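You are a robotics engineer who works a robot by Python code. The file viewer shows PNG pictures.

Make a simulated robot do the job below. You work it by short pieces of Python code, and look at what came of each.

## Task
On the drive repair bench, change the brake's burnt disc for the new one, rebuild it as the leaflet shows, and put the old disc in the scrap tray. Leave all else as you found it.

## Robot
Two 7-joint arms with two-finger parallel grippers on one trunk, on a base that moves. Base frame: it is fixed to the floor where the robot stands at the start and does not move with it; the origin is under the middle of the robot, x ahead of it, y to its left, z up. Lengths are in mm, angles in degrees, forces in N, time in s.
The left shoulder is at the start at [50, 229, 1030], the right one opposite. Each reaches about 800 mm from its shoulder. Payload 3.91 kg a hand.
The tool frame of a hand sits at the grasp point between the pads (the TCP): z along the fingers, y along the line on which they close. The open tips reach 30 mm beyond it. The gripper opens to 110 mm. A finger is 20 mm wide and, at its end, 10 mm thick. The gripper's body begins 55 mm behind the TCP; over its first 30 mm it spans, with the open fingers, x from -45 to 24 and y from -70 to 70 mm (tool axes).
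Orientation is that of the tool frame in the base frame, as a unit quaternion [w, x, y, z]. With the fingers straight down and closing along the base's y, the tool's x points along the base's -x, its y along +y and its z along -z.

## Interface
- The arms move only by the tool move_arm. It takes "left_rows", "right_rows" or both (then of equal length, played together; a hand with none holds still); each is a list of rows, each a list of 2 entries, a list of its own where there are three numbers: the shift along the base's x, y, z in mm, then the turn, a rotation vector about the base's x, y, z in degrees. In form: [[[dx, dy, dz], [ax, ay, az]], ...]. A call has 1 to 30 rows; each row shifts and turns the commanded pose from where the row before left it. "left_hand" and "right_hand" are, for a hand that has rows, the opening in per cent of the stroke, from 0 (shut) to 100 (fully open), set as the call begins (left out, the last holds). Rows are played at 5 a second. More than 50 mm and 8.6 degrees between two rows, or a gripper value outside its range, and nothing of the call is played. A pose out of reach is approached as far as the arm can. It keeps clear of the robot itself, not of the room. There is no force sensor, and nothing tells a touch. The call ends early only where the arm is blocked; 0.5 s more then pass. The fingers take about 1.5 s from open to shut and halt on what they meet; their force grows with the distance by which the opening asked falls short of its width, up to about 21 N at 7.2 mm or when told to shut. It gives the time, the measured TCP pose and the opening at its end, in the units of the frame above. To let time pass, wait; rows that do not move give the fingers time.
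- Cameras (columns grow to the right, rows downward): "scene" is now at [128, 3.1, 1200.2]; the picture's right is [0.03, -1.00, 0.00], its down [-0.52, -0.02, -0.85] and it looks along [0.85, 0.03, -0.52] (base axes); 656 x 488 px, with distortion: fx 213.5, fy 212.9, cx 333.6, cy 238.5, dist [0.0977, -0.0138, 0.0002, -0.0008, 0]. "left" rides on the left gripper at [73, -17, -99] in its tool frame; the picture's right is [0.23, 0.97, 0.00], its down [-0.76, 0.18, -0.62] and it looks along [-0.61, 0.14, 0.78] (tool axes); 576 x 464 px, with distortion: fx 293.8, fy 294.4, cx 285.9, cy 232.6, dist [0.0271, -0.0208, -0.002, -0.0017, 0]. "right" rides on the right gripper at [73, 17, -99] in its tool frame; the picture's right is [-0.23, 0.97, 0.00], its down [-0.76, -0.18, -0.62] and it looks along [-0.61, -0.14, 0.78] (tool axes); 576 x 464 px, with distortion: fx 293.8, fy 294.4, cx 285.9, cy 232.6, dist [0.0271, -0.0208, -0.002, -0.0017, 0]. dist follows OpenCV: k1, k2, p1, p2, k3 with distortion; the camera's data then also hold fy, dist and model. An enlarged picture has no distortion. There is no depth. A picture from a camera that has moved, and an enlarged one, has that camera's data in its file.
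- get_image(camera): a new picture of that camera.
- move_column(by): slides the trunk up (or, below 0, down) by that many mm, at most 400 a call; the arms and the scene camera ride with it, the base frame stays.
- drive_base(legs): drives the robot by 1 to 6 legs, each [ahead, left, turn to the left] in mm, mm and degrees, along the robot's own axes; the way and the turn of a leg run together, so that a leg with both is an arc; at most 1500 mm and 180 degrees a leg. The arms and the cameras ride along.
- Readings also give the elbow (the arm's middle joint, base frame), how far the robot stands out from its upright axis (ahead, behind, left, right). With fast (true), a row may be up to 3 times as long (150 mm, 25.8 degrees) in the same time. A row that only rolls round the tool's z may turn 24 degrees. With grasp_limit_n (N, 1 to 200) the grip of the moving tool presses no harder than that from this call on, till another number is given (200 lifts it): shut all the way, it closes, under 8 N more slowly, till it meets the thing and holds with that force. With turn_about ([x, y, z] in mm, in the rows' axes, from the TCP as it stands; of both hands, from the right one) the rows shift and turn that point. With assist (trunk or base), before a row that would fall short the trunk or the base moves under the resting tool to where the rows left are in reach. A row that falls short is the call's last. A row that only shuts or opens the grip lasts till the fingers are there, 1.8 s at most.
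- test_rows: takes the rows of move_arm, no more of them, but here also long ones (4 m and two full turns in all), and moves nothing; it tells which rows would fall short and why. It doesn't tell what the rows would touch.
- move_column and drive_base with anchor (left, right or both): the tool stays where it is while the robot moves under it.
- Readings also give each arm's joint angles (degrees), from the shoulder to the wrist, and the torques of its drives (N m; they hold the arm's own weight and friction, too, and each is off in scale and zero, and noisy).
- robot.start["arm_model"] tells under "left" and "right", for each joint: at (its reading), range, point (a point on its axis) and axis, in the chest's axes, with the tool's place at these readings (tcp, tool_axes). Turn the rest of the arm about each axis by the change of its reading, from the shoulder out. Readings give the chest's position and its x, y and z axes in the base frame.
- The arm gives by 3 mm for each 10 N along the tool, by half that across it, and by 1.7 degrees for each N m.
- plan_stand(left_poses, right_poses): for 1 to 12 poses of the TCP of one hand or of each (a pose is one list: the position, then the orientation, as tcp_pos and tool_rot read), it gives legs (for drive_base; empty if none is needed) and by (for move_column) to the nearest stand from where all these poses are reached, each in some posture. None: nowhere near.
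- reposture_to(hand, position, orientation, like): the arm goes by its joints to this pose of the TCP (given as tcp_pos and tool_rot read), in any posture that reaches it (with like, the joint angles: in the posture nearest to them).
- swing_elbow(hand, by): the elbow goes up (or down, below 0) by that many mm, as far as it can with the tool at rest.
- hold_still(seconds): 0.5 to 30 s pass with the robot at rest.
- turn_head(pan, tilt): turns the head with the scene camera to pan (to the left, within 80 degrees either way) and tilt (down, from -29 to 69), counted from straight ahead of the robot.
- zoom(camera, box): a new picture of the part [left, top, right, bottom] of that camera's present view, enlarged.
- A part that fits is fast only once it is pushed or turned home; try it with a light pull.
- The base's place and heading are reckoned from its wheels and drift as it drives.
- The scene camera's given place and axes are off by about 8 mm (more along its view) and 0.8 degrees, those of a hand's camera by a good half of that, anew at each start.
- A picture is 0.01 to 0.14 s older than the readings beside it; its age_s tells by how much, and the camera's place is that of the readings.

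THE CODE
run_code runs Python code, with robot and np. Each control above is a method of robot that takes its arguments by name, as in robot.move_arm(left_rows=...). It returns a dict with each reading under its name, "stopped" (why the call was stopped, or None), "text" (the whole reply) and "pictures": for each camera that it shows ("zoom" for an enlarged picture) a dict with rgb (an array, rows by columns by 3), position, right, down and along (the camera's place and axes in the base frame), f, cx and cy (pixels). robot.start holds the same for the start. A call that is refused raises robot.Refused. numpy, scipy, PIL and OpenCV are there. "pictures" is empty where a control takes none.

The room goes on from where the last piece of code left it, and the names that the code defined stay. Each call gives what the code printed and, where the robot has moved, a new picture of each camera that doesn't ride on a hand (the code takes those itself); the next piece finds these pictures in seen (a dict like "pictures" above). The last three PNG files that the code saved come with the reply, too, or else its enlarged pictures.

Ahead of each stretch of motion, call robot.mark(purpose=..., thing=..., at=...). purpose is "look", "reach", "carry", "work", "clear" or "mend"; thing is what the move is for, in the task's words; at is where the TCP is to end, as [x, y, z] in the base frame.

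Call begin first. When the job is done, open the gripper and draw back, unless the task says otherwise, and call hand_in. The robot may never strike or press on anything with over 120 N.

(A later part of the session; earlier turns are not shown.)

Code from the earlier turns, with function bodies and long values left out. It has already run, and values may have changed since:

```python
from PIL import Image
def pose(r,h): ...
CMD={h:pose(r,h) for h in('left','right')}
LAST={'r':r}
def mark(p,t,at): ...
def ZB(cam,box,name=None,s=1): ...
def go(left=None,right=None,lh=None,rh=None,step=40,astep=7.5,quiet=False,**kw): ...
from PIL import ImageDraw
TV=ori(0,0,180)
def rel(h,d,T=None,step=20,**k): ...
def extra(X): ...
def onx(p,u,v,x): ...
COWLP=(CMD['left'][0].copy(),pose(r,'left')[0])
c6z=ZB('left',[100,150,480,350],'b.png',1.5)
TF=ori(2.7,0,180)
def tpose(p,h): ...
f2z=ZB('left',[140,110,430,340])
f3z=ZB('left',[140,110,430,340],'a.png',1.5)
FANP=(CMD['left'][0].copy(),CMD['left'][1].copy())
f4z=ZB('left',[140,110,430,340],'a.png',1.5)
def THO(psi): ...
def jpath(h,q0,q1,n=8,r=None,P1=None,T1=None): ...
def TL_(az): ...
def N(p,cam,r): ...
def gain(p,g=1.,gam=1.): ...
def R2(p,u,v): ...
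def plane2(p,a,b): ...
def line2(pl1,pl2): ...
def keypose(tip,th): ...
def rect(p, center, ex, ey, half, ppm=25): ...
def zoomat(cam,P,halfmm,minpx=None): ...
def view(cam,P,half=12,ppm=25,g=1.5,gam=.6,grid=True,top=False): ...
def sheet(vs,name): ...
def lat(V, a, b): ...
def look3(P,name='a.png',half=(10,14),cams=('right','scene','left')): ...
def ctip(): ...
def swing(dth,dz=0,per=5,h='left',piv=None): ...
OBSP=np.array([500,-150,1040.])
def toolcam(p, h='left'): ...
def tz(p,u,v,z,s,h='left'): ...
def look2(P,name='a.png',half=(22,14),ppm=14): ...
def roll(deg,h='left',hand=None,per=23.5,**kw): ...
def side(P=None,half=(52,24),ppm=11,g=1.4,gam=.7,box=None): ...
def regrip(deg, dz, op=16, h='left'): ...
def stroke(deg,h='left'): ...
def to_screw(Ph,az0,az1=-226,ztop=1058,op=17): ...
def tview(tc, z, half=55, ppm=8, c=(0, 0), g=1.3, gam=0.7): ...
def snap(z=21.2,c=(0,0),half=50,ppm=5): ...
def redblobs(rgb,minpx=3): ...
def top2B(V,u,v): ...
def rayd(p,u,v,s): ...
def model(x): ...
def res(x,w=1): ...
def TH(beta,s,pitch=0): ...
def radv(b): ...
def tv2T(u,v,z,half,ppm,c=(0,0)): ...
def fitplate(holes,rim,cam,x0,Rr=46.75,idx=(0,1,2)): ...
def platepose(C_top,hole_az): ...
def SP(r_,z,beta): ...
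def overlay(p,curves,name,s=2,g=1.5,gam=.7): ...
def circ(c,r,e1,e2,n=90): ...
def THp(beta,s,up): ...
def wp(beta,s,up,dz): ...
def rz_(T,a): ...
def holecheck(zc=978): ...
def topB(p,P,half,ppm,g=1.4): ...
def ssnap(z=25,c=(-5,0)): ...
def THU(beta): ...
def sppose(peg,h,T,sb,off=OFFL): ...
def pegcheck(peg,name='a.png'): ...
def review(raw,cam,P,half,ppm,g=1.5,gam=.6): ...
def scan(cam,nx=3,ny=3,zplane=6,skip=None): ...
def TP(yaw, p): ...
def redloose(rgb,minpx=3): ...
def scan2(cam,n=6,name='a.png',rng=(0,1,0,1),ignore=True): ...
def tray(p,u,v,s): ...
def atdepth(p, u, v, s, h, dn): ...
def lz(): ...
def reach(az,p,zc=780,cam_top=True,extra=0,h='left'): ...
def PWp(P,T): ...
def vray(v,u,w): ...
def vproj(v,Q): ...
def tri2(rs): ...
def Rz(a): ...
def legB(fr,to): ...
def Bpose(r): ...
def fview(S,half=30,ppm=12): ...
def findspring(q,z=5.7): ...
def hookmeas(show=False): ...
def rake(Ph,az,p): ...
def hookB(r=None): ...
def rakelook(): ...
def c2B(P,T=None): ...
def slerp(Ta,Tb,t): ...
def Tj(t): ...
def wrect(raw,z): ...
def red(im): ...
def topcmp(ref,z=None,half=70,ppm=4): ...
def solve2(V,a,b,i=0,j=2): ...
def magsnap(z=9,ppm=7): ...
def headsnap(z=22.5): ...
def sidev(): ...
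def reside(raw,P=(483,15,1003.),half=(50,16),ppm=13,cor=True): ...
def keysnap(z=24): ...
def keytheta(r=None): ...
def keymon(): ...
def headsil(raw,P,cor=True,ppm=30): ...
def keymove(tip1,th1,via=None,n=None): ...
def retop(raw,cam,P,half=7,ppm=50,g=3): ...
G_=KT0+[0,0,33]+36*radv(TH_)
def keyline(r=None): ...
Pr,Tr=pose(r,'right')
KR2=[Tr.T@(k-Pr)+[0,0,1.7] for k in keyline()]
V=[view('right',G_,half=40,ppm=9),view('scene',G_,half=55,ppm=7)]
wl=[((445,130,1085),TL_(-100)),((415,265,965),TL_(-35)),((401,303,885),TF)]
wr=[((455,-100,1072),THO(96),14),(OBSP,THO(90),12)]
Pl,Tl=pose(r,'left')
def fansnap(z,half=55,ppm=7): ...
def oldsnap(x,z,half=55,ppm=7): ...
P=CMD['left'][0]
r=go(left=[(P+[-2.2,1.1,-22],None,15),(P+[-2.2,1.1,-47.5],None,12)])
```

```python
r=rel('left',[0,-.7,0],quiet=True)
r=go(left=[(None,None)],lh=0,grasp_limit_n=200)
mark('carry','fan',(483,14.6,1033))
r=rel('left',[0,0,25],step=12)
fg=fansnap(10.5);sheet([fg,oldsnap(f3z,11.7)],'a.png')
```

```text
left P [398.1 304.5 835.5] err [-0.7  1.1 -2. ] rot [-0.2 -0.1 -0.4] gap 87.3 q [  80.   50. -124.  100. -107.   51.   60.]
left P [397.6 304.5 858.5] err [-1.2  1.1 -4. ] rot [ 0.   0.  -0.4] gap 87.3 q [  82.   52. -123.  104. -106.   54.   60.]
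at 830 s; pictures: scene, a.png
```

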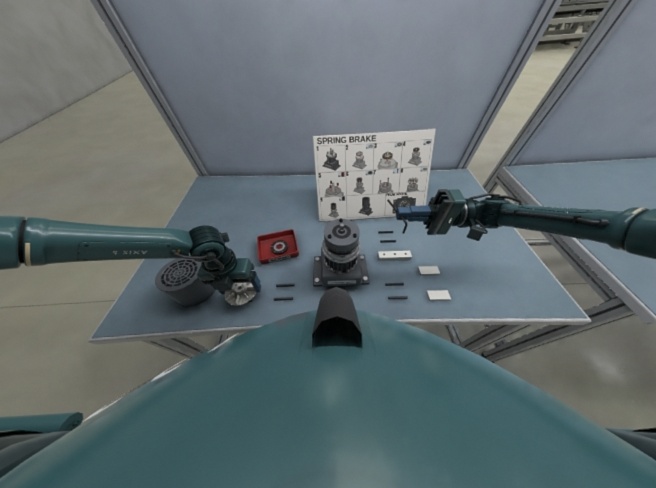

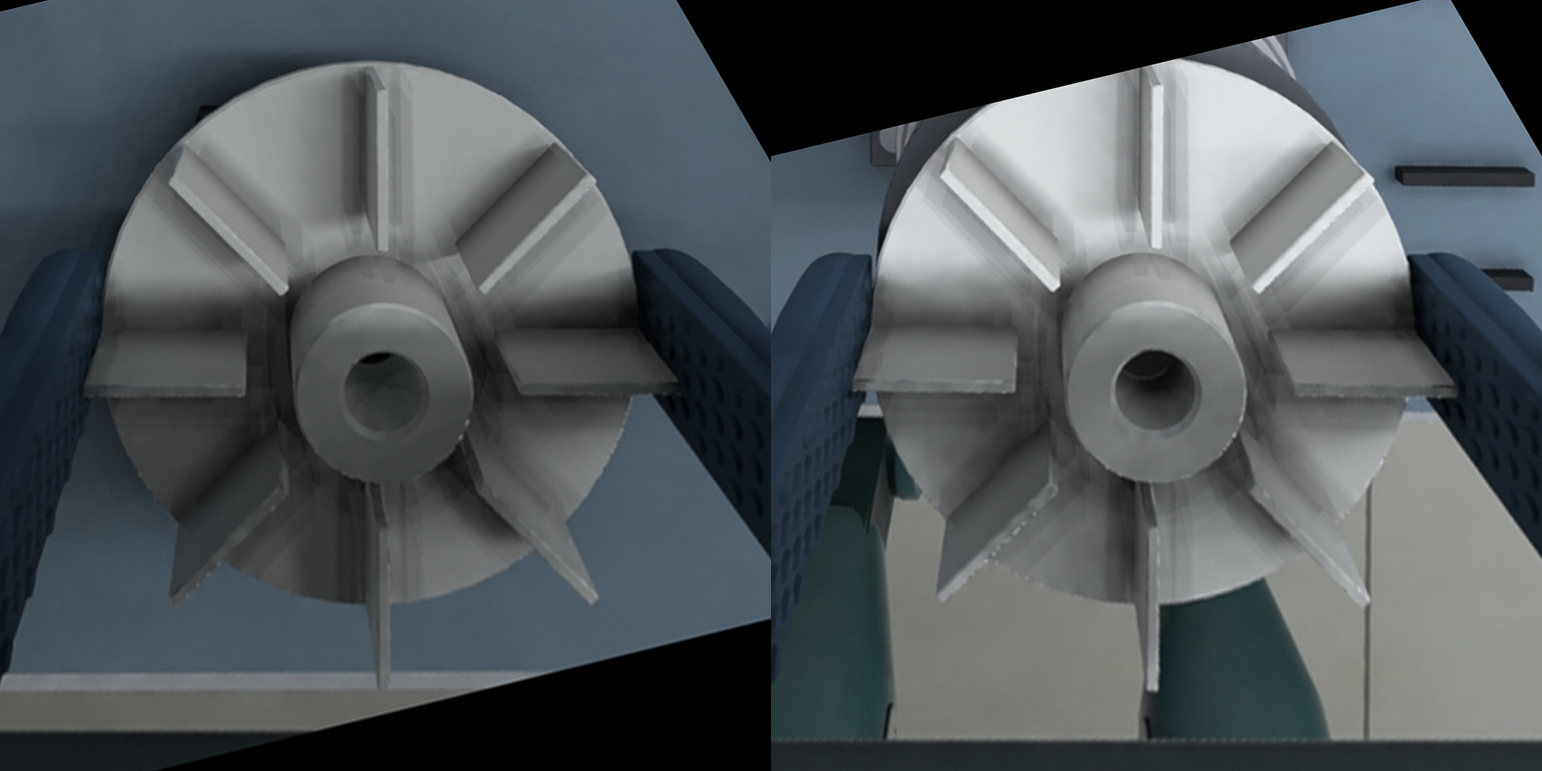

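```python
w=[((415,260,950),TF,35),((455,120,1065),TF,38),((478,35,1072),TF,25),((482.6,15.3,1060),TF,9)]
r=go(left=w)
def fanlook(z=1024,name='a.png'):
    V=[view('right',[482.5,15,z],(26,22),ppm=15,g=1.1,gam=.9),view('scene',[482.5,15,z+8],(18,22),ppm=15,g=1.1,gam=.9),fansnap(11.2,half=20,ppm=15)];sheet(V,name);return V
V=fanlook()
```

```text
left P [ 482.4   16.  1057.8] err [-0.2  0.7 -2.2] rot [ 0.1  0.1 -0.5] gap 87.3 q [  97.    8. -104.   81.  -81.   79.   72.]
at 833 s; pictures: scene, a.png
```

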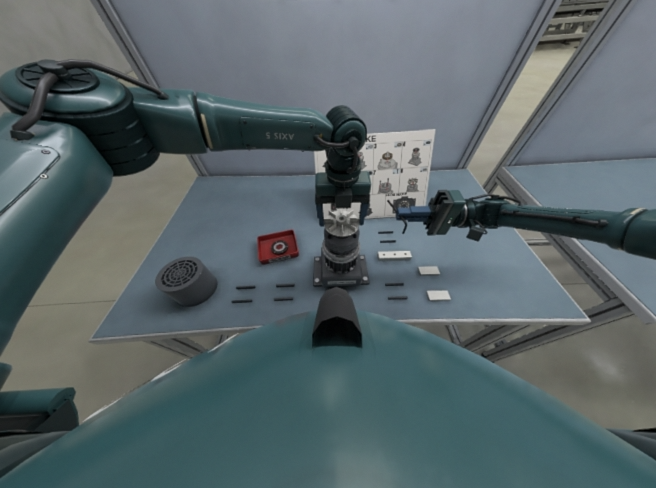

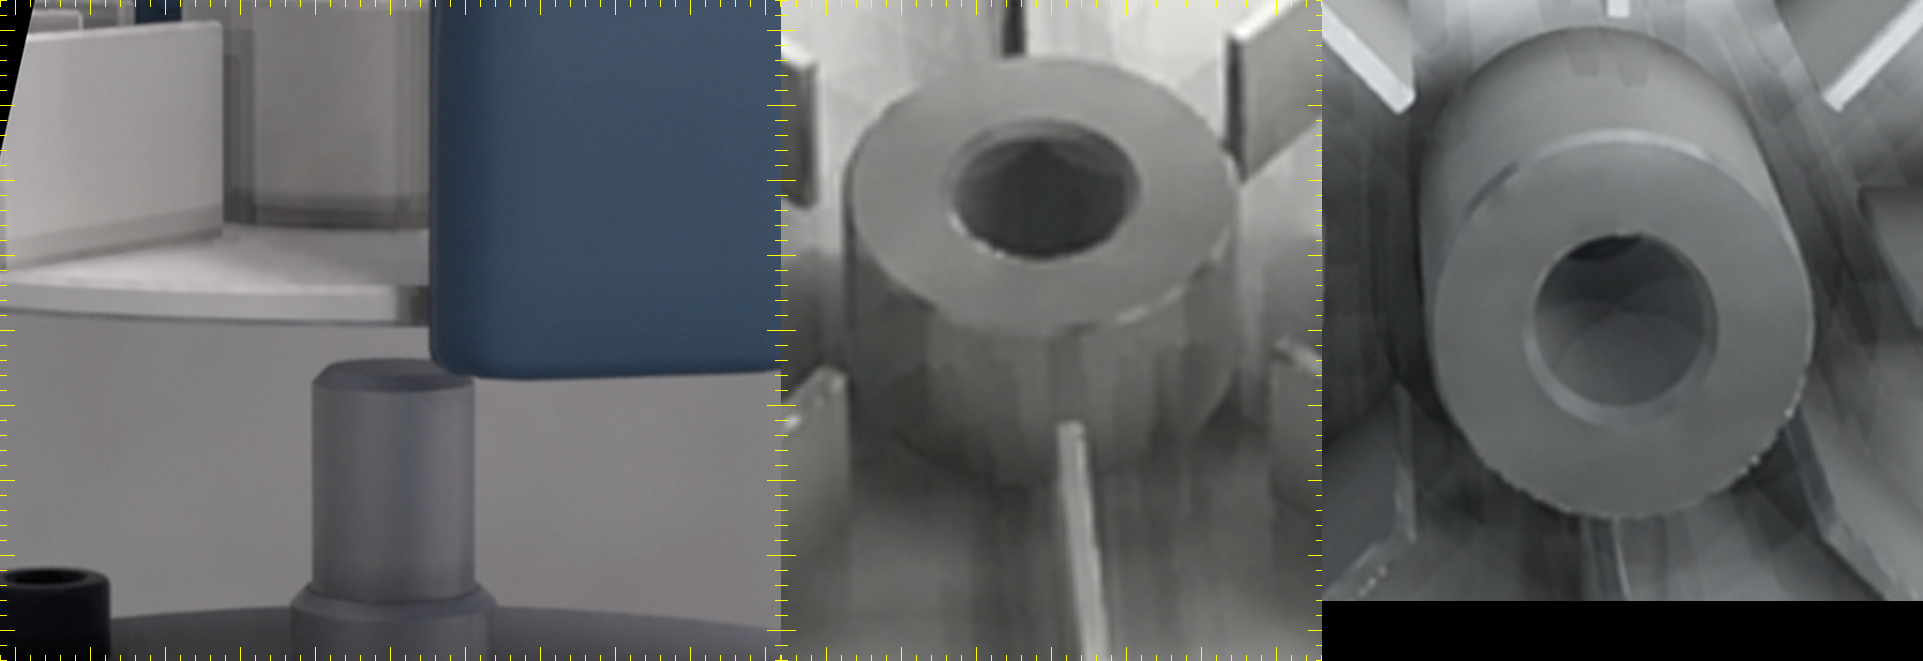

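```python
Pl,Tl=pose(LAST['r'],'left');raw=ZB('left',[160,20,440,245]);zt=Pl[2]-996.5
im=tview(toolcam(raw),zt,half=(62,40),ppm=12,c=(25,0),g=1.6);I=Image.fromarray(im);D=ImageDraw.Draw(I);W,H=I.size
for a in np.arange(0,360,4):
    x,y=-1.3+46.8*np.cos(np.radians(a)),46.8*np.sin(np.radians(a));u,v=W/2+y*12,H/2-(x-25)*12;D.ellipse([u-1.5,v-1.5,u+1.5,v+1.5],fill='yellow')
I.save('a.png')
```

```text
at 833 s; pictures: a.png
```

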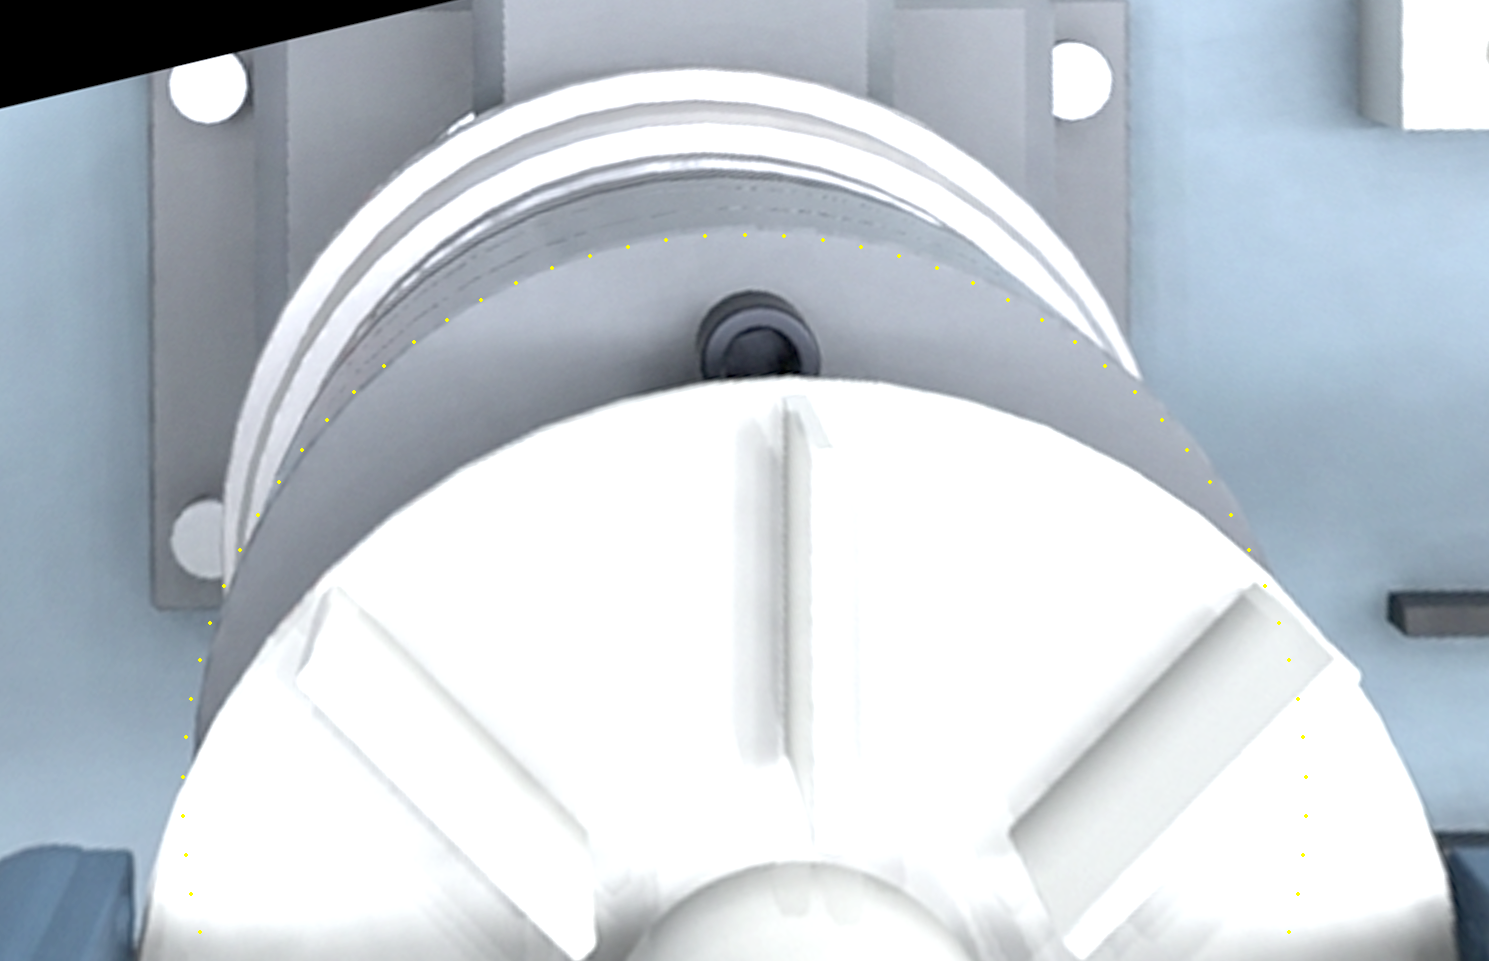

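```python
mark('work','fan (press onto the shaft)',(482.9,14.8,1033))
P=CMD['left'][0]
r=go(left=[(P+[.3,-.4,-4],None,4),(P+[.3,-.4,-14],None,2.5)]);print(r['left_joint torques'])
V=fanlook(1018)
```

```text
left P [ 483.6   13.7 1044. ] err [ 0.7 -1.2 -2. ] rot [ 0.   0.  -0.4] gap 87.3 q [  96.    8. -104.   80.  -82.   78.   72.]
[16.95, 1.43, 5.15, -0.93, 0.14, -0.07, 0.07]
at 835 s; pictures: scene, a.png
```

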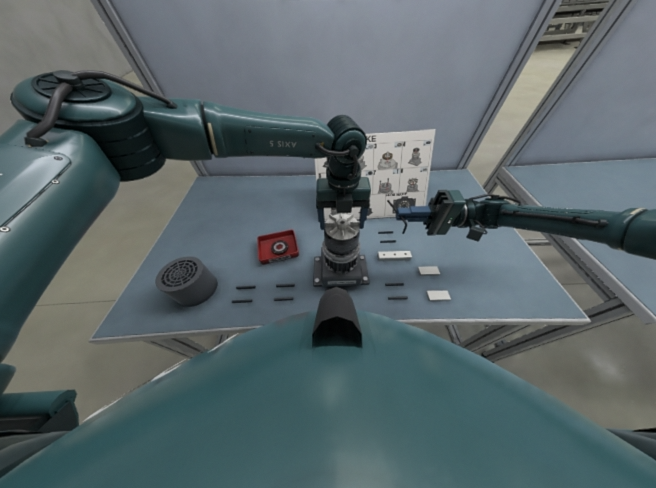

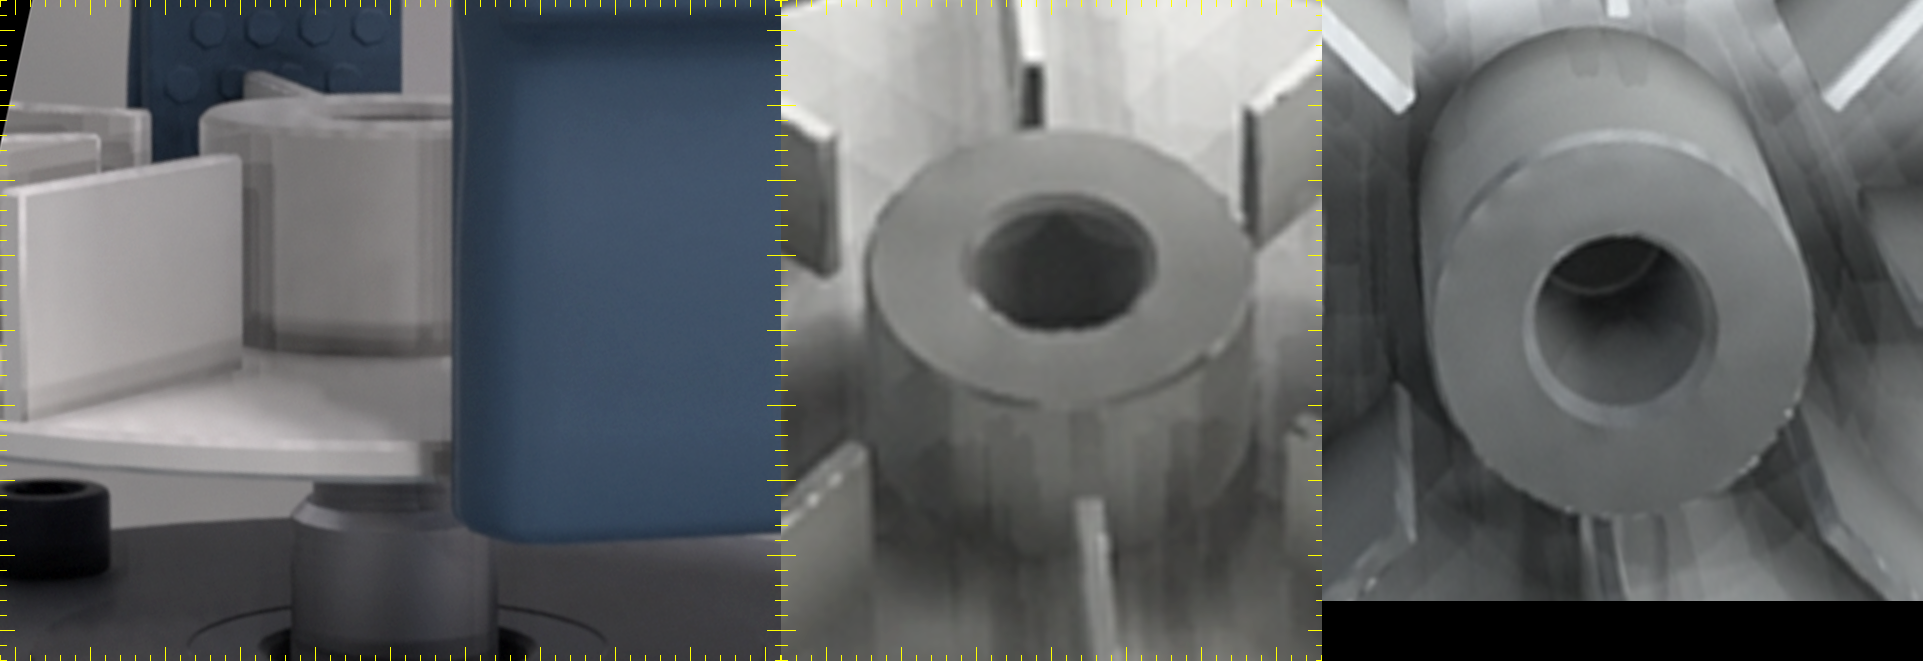

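```python
r=rel('left',[0,.2,-14],step=2.5);print(r['left_joint torques'])
V=fanlook(1014);sheet([fansnap(11.2),oldsnap(f2z,11.7)],'b.png')
```

```text
left P [ 484.2   15.  1034.5] err [ 1.3 -0.1  2.5] rot [-0.2 -0.1 -0.4] gap 87.3 q [  95.    8. -105.   80.  -83.   77.   72.]
[12.82, 0.76, 2.98, -0.48, 0.04, -0.29, -0.07]
at 836 s; pictures: scene, a.png, b.png
```

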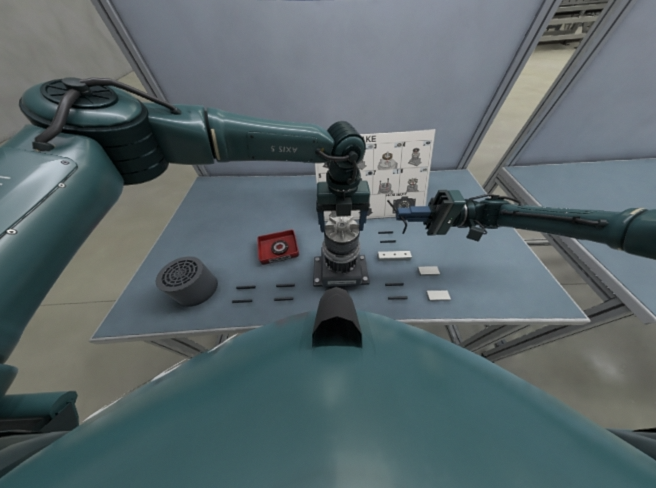

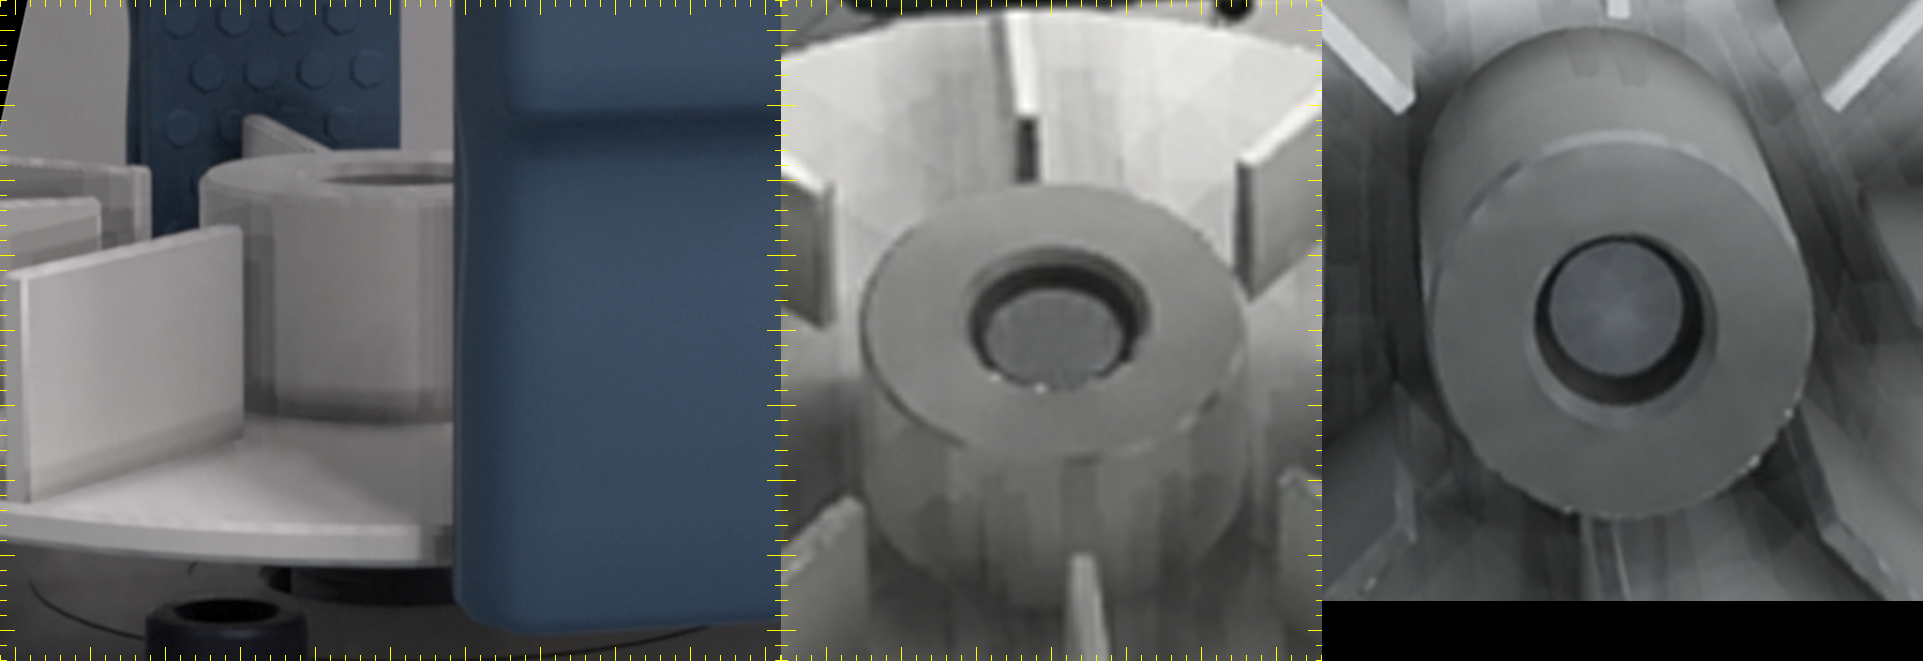

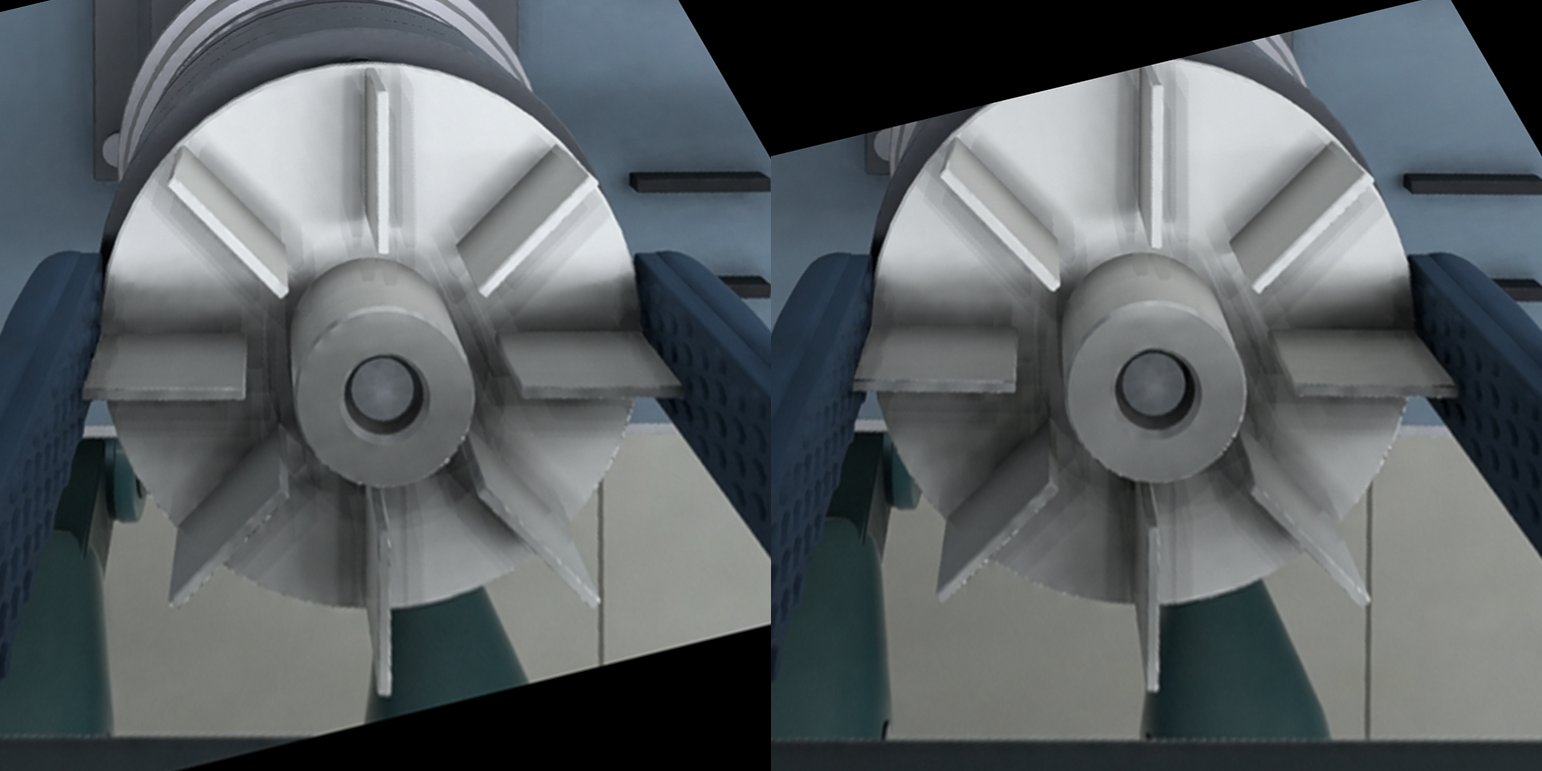

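```python
def hubside(): return view('right',[482.5,15,1014],(26,16),ppm=14,g=1.1,gam=.9)
a0=hubside()
r=rel('left',[0,0,-3],step=1.5);print(r['left_joint torques']);a1=hubside();b1=fansnap(11.2,half=14,ppm=20)
r=rel('left',[0,0,9.5],step=2.5);print(r['left_joint torques']);a2=hubside();b2=fansnap(11.2,half=14,ppm=20)
sheet([a1,a2],'a.png');sheet([b1,b2,oldsnap(f2z,11.7,half=14,ppm=20)],'b.png')
```

```text
left P [ 484.2   15.  1034.5] err [ 1.3 -0.1  5.5] rot [-0.2 -0.1 -0.4] gap 87.3 q [  95.    8. -105.   80.  -83.   77.   72.]
[10.02, -0.47, 2.05, -0.49, -0.07, -0.91, 0.09]
left P [ 484.3   15.  1034.5] err [ 1.4 -0.1 -4. ] rot [-0.2  0.  -0.4] gap 87.3 q [  95.    8. -105.   80.  -83.   77.   72.]
[19.08, -0.07, 6.15, -0.89, 0.36, -0.09, 0.12]
at 838 s; pictures: scene, a.png, b.png
```

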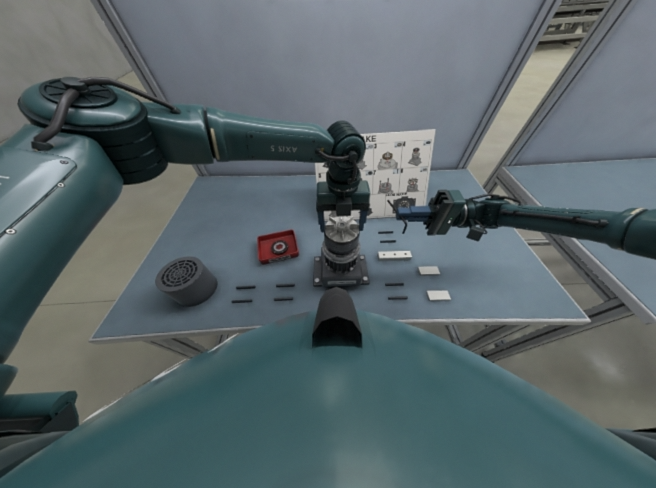

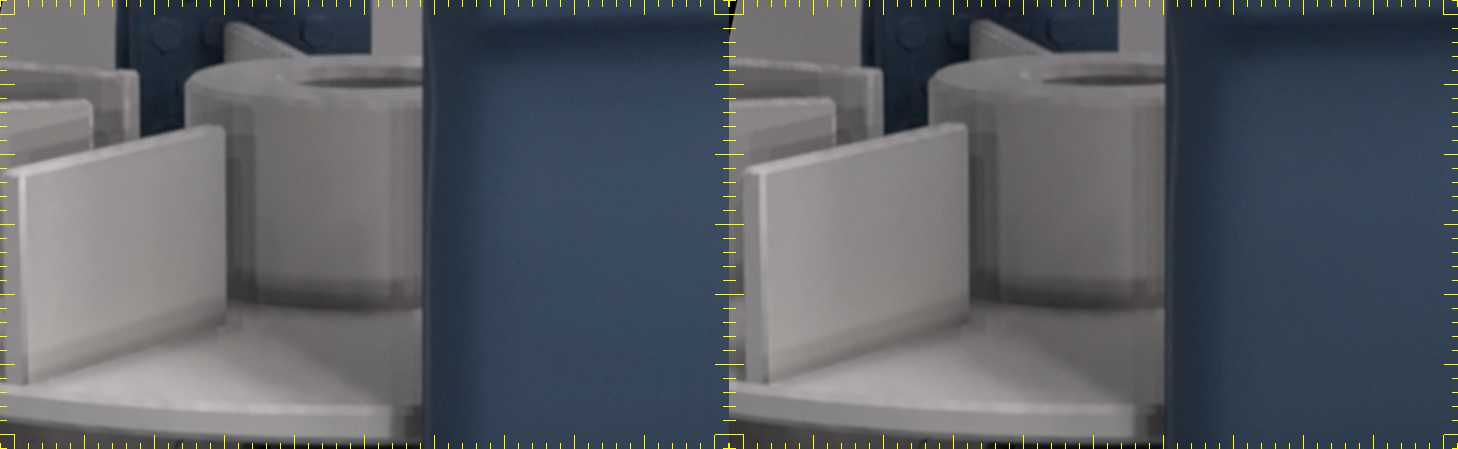

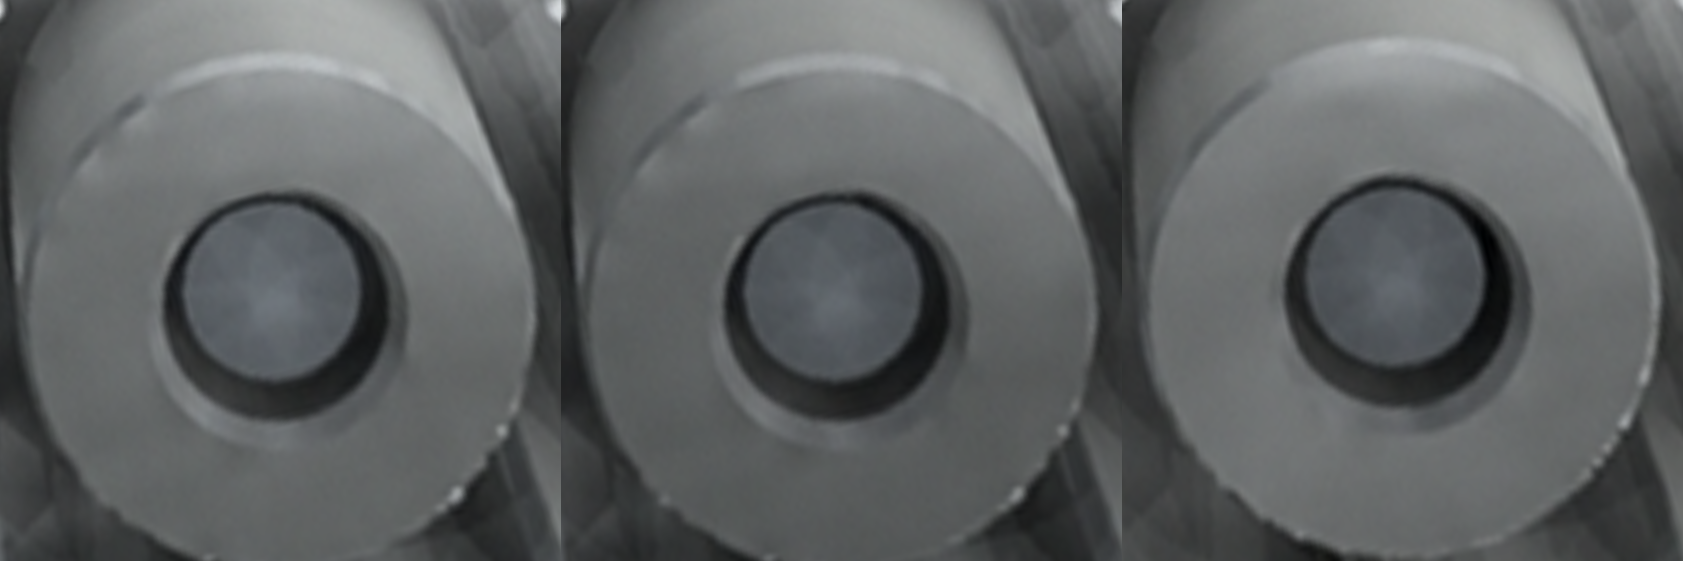

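```python
r=rel('left',[0,0,-2.5],quiet=True)
mark('clear','fan',CMD['left'][0]+[0,0,40])
go(left=[(None,None)],lh=100,quiet=True)
r=rel('left',[0,0,38],step=20,quiet=True)
fanV=view('right',[482.5,15,1005],(52,26),ppm=13,g=1.1,gam=.9)
mark('reach','cowl',(419,449,888))
r=go(left=[((460,200,1040),slerp(TF,TV,.5)),((422,420,965),TV),((419,449,938),TV,15)])
Pl,Tl=pose(r,'left')
def cowlsnap(z,half=62,ppm=7):
    raw=ZB('left',[100,25,480,331]);I=Image.fromarray(tview(toolcam(raw),z,half=half,ppm=ppm,g=1.6));return dict(I=I,raw=raw)
def oldc(x,z,half=62,ppm=7): return dict(I=Image.fromarray(tview(toolcam(x),z,half=half,ppm=ppm,g=1.6)))
sheet([fanV],'b.png')
sheet([cowlsnap(Pl[2]-897),oldc(c6z,888.8-897)],'a.png')
for n in['c1z','c2z','c3z','c4z','c6z']: print(n,tpose(globals()[n],'left')[0].round(1))
```

```text
left P [417.8 450.7 936. ] err [-1.2  1.7 -2. ] rot [-0.1  0.1 -0.2] gap 109.6 q [  90.   72. -117.   97.  -94.   63.   26.]
c1z [ 480.9    6.2 1082.8]
c2z [ 481.3   14.8 1068.5]
c3z [ 480.8   15.4 1024.9]
c4z [ 481.    14.8 1042. ]
c6z [419.6 448.9 888.8]
at 843 s; pictures: scene, b.png, a.png
```

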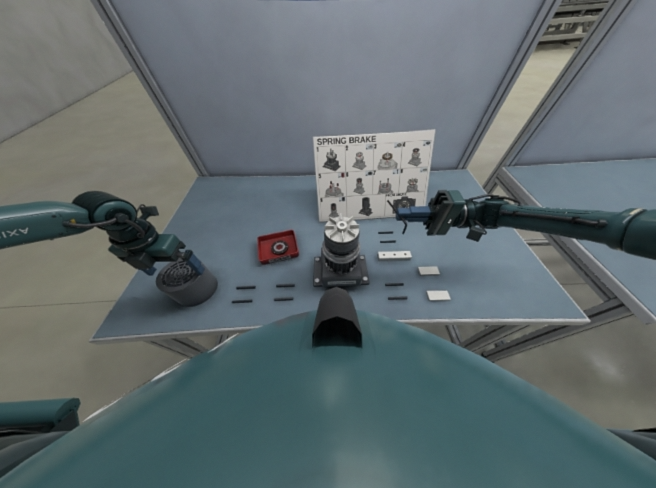

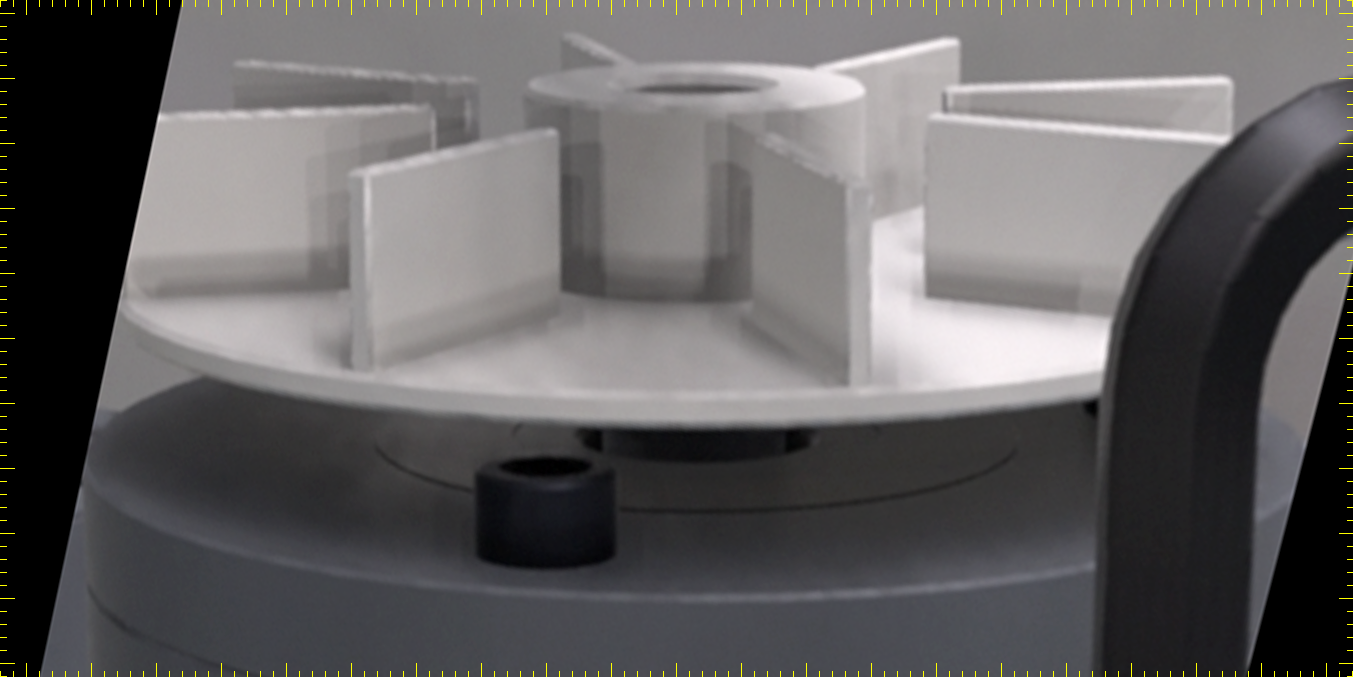

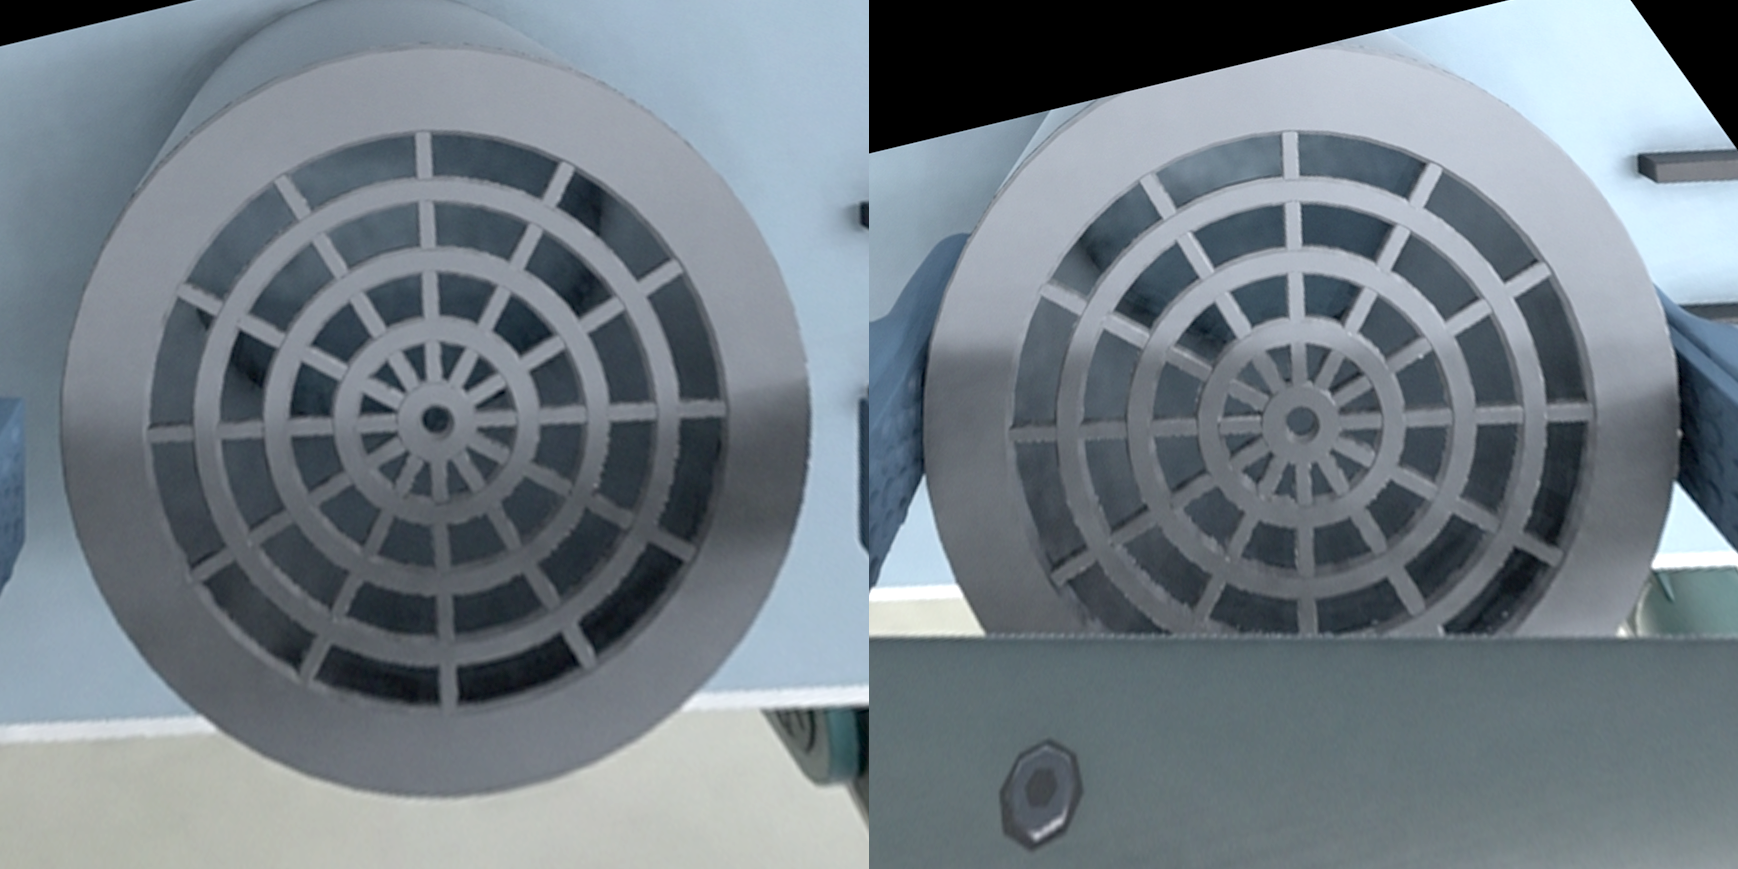

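```python
r=rel('left',[0,-.5,-7.5],step=4)
Pl,Tl=pose(r,'left');s=cowlsnap(30,ppm=10);s['I'].crop((0,380,1241,820)).save('a.png')
```

```text
left P [418.1 447.4 928.5] err [-0.9 -1.1 -2. ] rot [-0.1  0.1 -0.2] gap 109.6 q [  89.   71. -117.   97.  -94.   62.   26.]
at 844 s; pictures: scene, a.png
```

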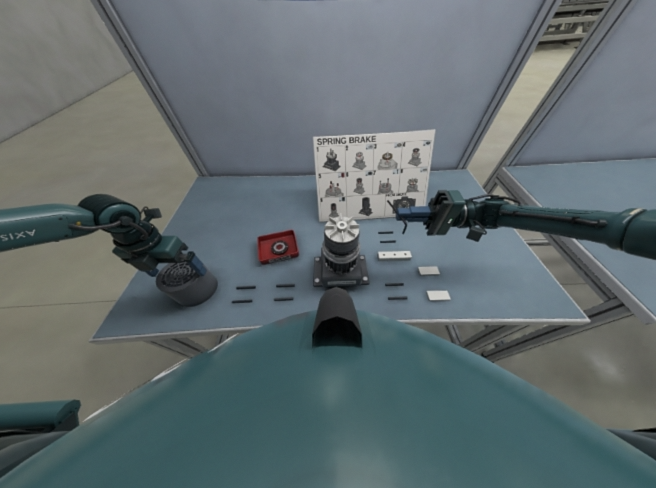

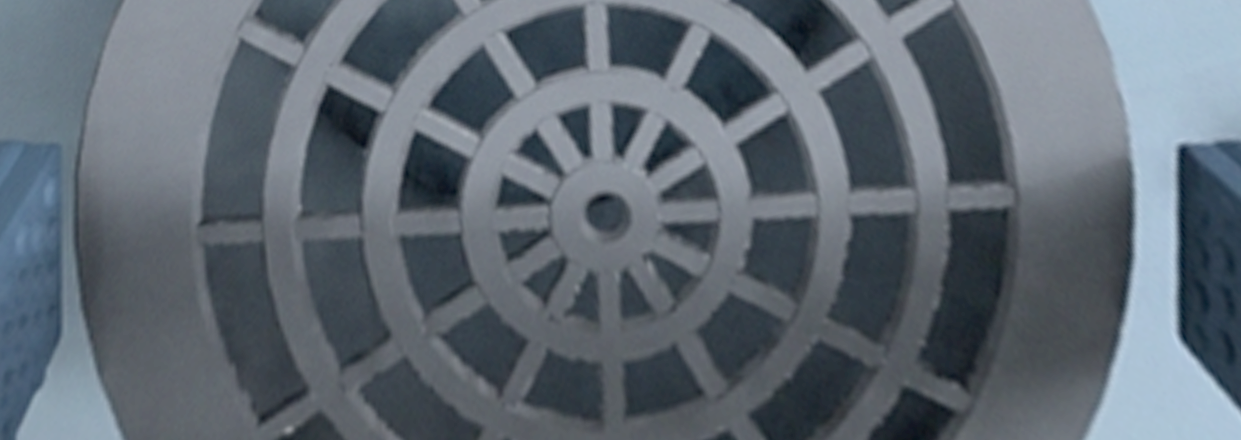

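```python
r=rel('left',[0,.9,-.5],step=4)
s=cowlsnap(30,ppm=10);s['I'].crop((0,380,1241,820)).save('a.png')
```

```text
left P [418.9 448.  927.8] err [-0.1 -1.4 -2.2] rot [-0.1  0.1 -0.2] gap 109.6 q [  89.   71. -117.   96.  -94.   62.   26.]
at 844 s; pictures: scene, a.png
```

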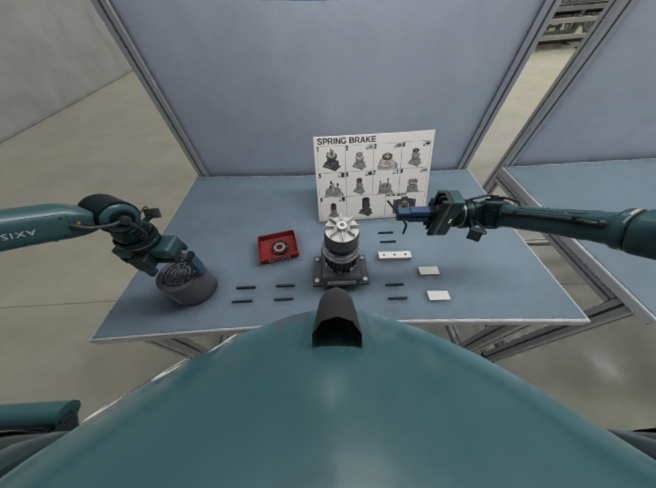

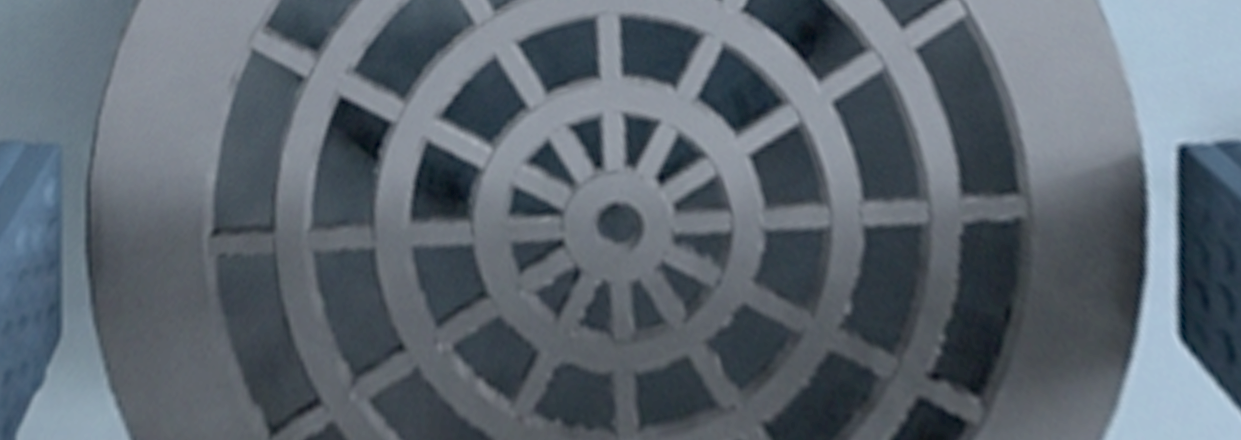

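```python
P=CMD['left'][0]
r=go(left=[(P+[0,0,-8],None,2.7)]);print(r['left_joint torques'])
s=cowlsnap(24,ppm=10);s['I'].crop((0,380,1241,820)).save('a.png')
assert pose(r,'left')[0][2]<922
r=go(left=[(P+[0,0,-40],None,8)]);print(r['left_joint torques'])
sheet([cowlsnap(-8.2),oldc(c6z,-8.2)],'b.png')
```

```text
left P [419.8 448.6 920.1] err [ 0.8 -0.8 -1.9] rot [-0.1  0.1 -0.2] gap 109.6 q [  88.   70. -118.   96.  -94.   61.   26.]
[10.57, 0.76, 4.42, -0.12, 0.06, -0.14, 0.07]
left P [419.1 449.  888.3] err [ 0.1 -0.4 -1.7] rot [-0.1  0.1 -0.2] gap 109.6 q [  84.   68. -118.   92.  -94.   56.   26.]
[11.84, 2.44, 4.59, 0.26, 0.12, -0.04, 0.09]
at 847 s; pictures: scene, a.png, b.png
```

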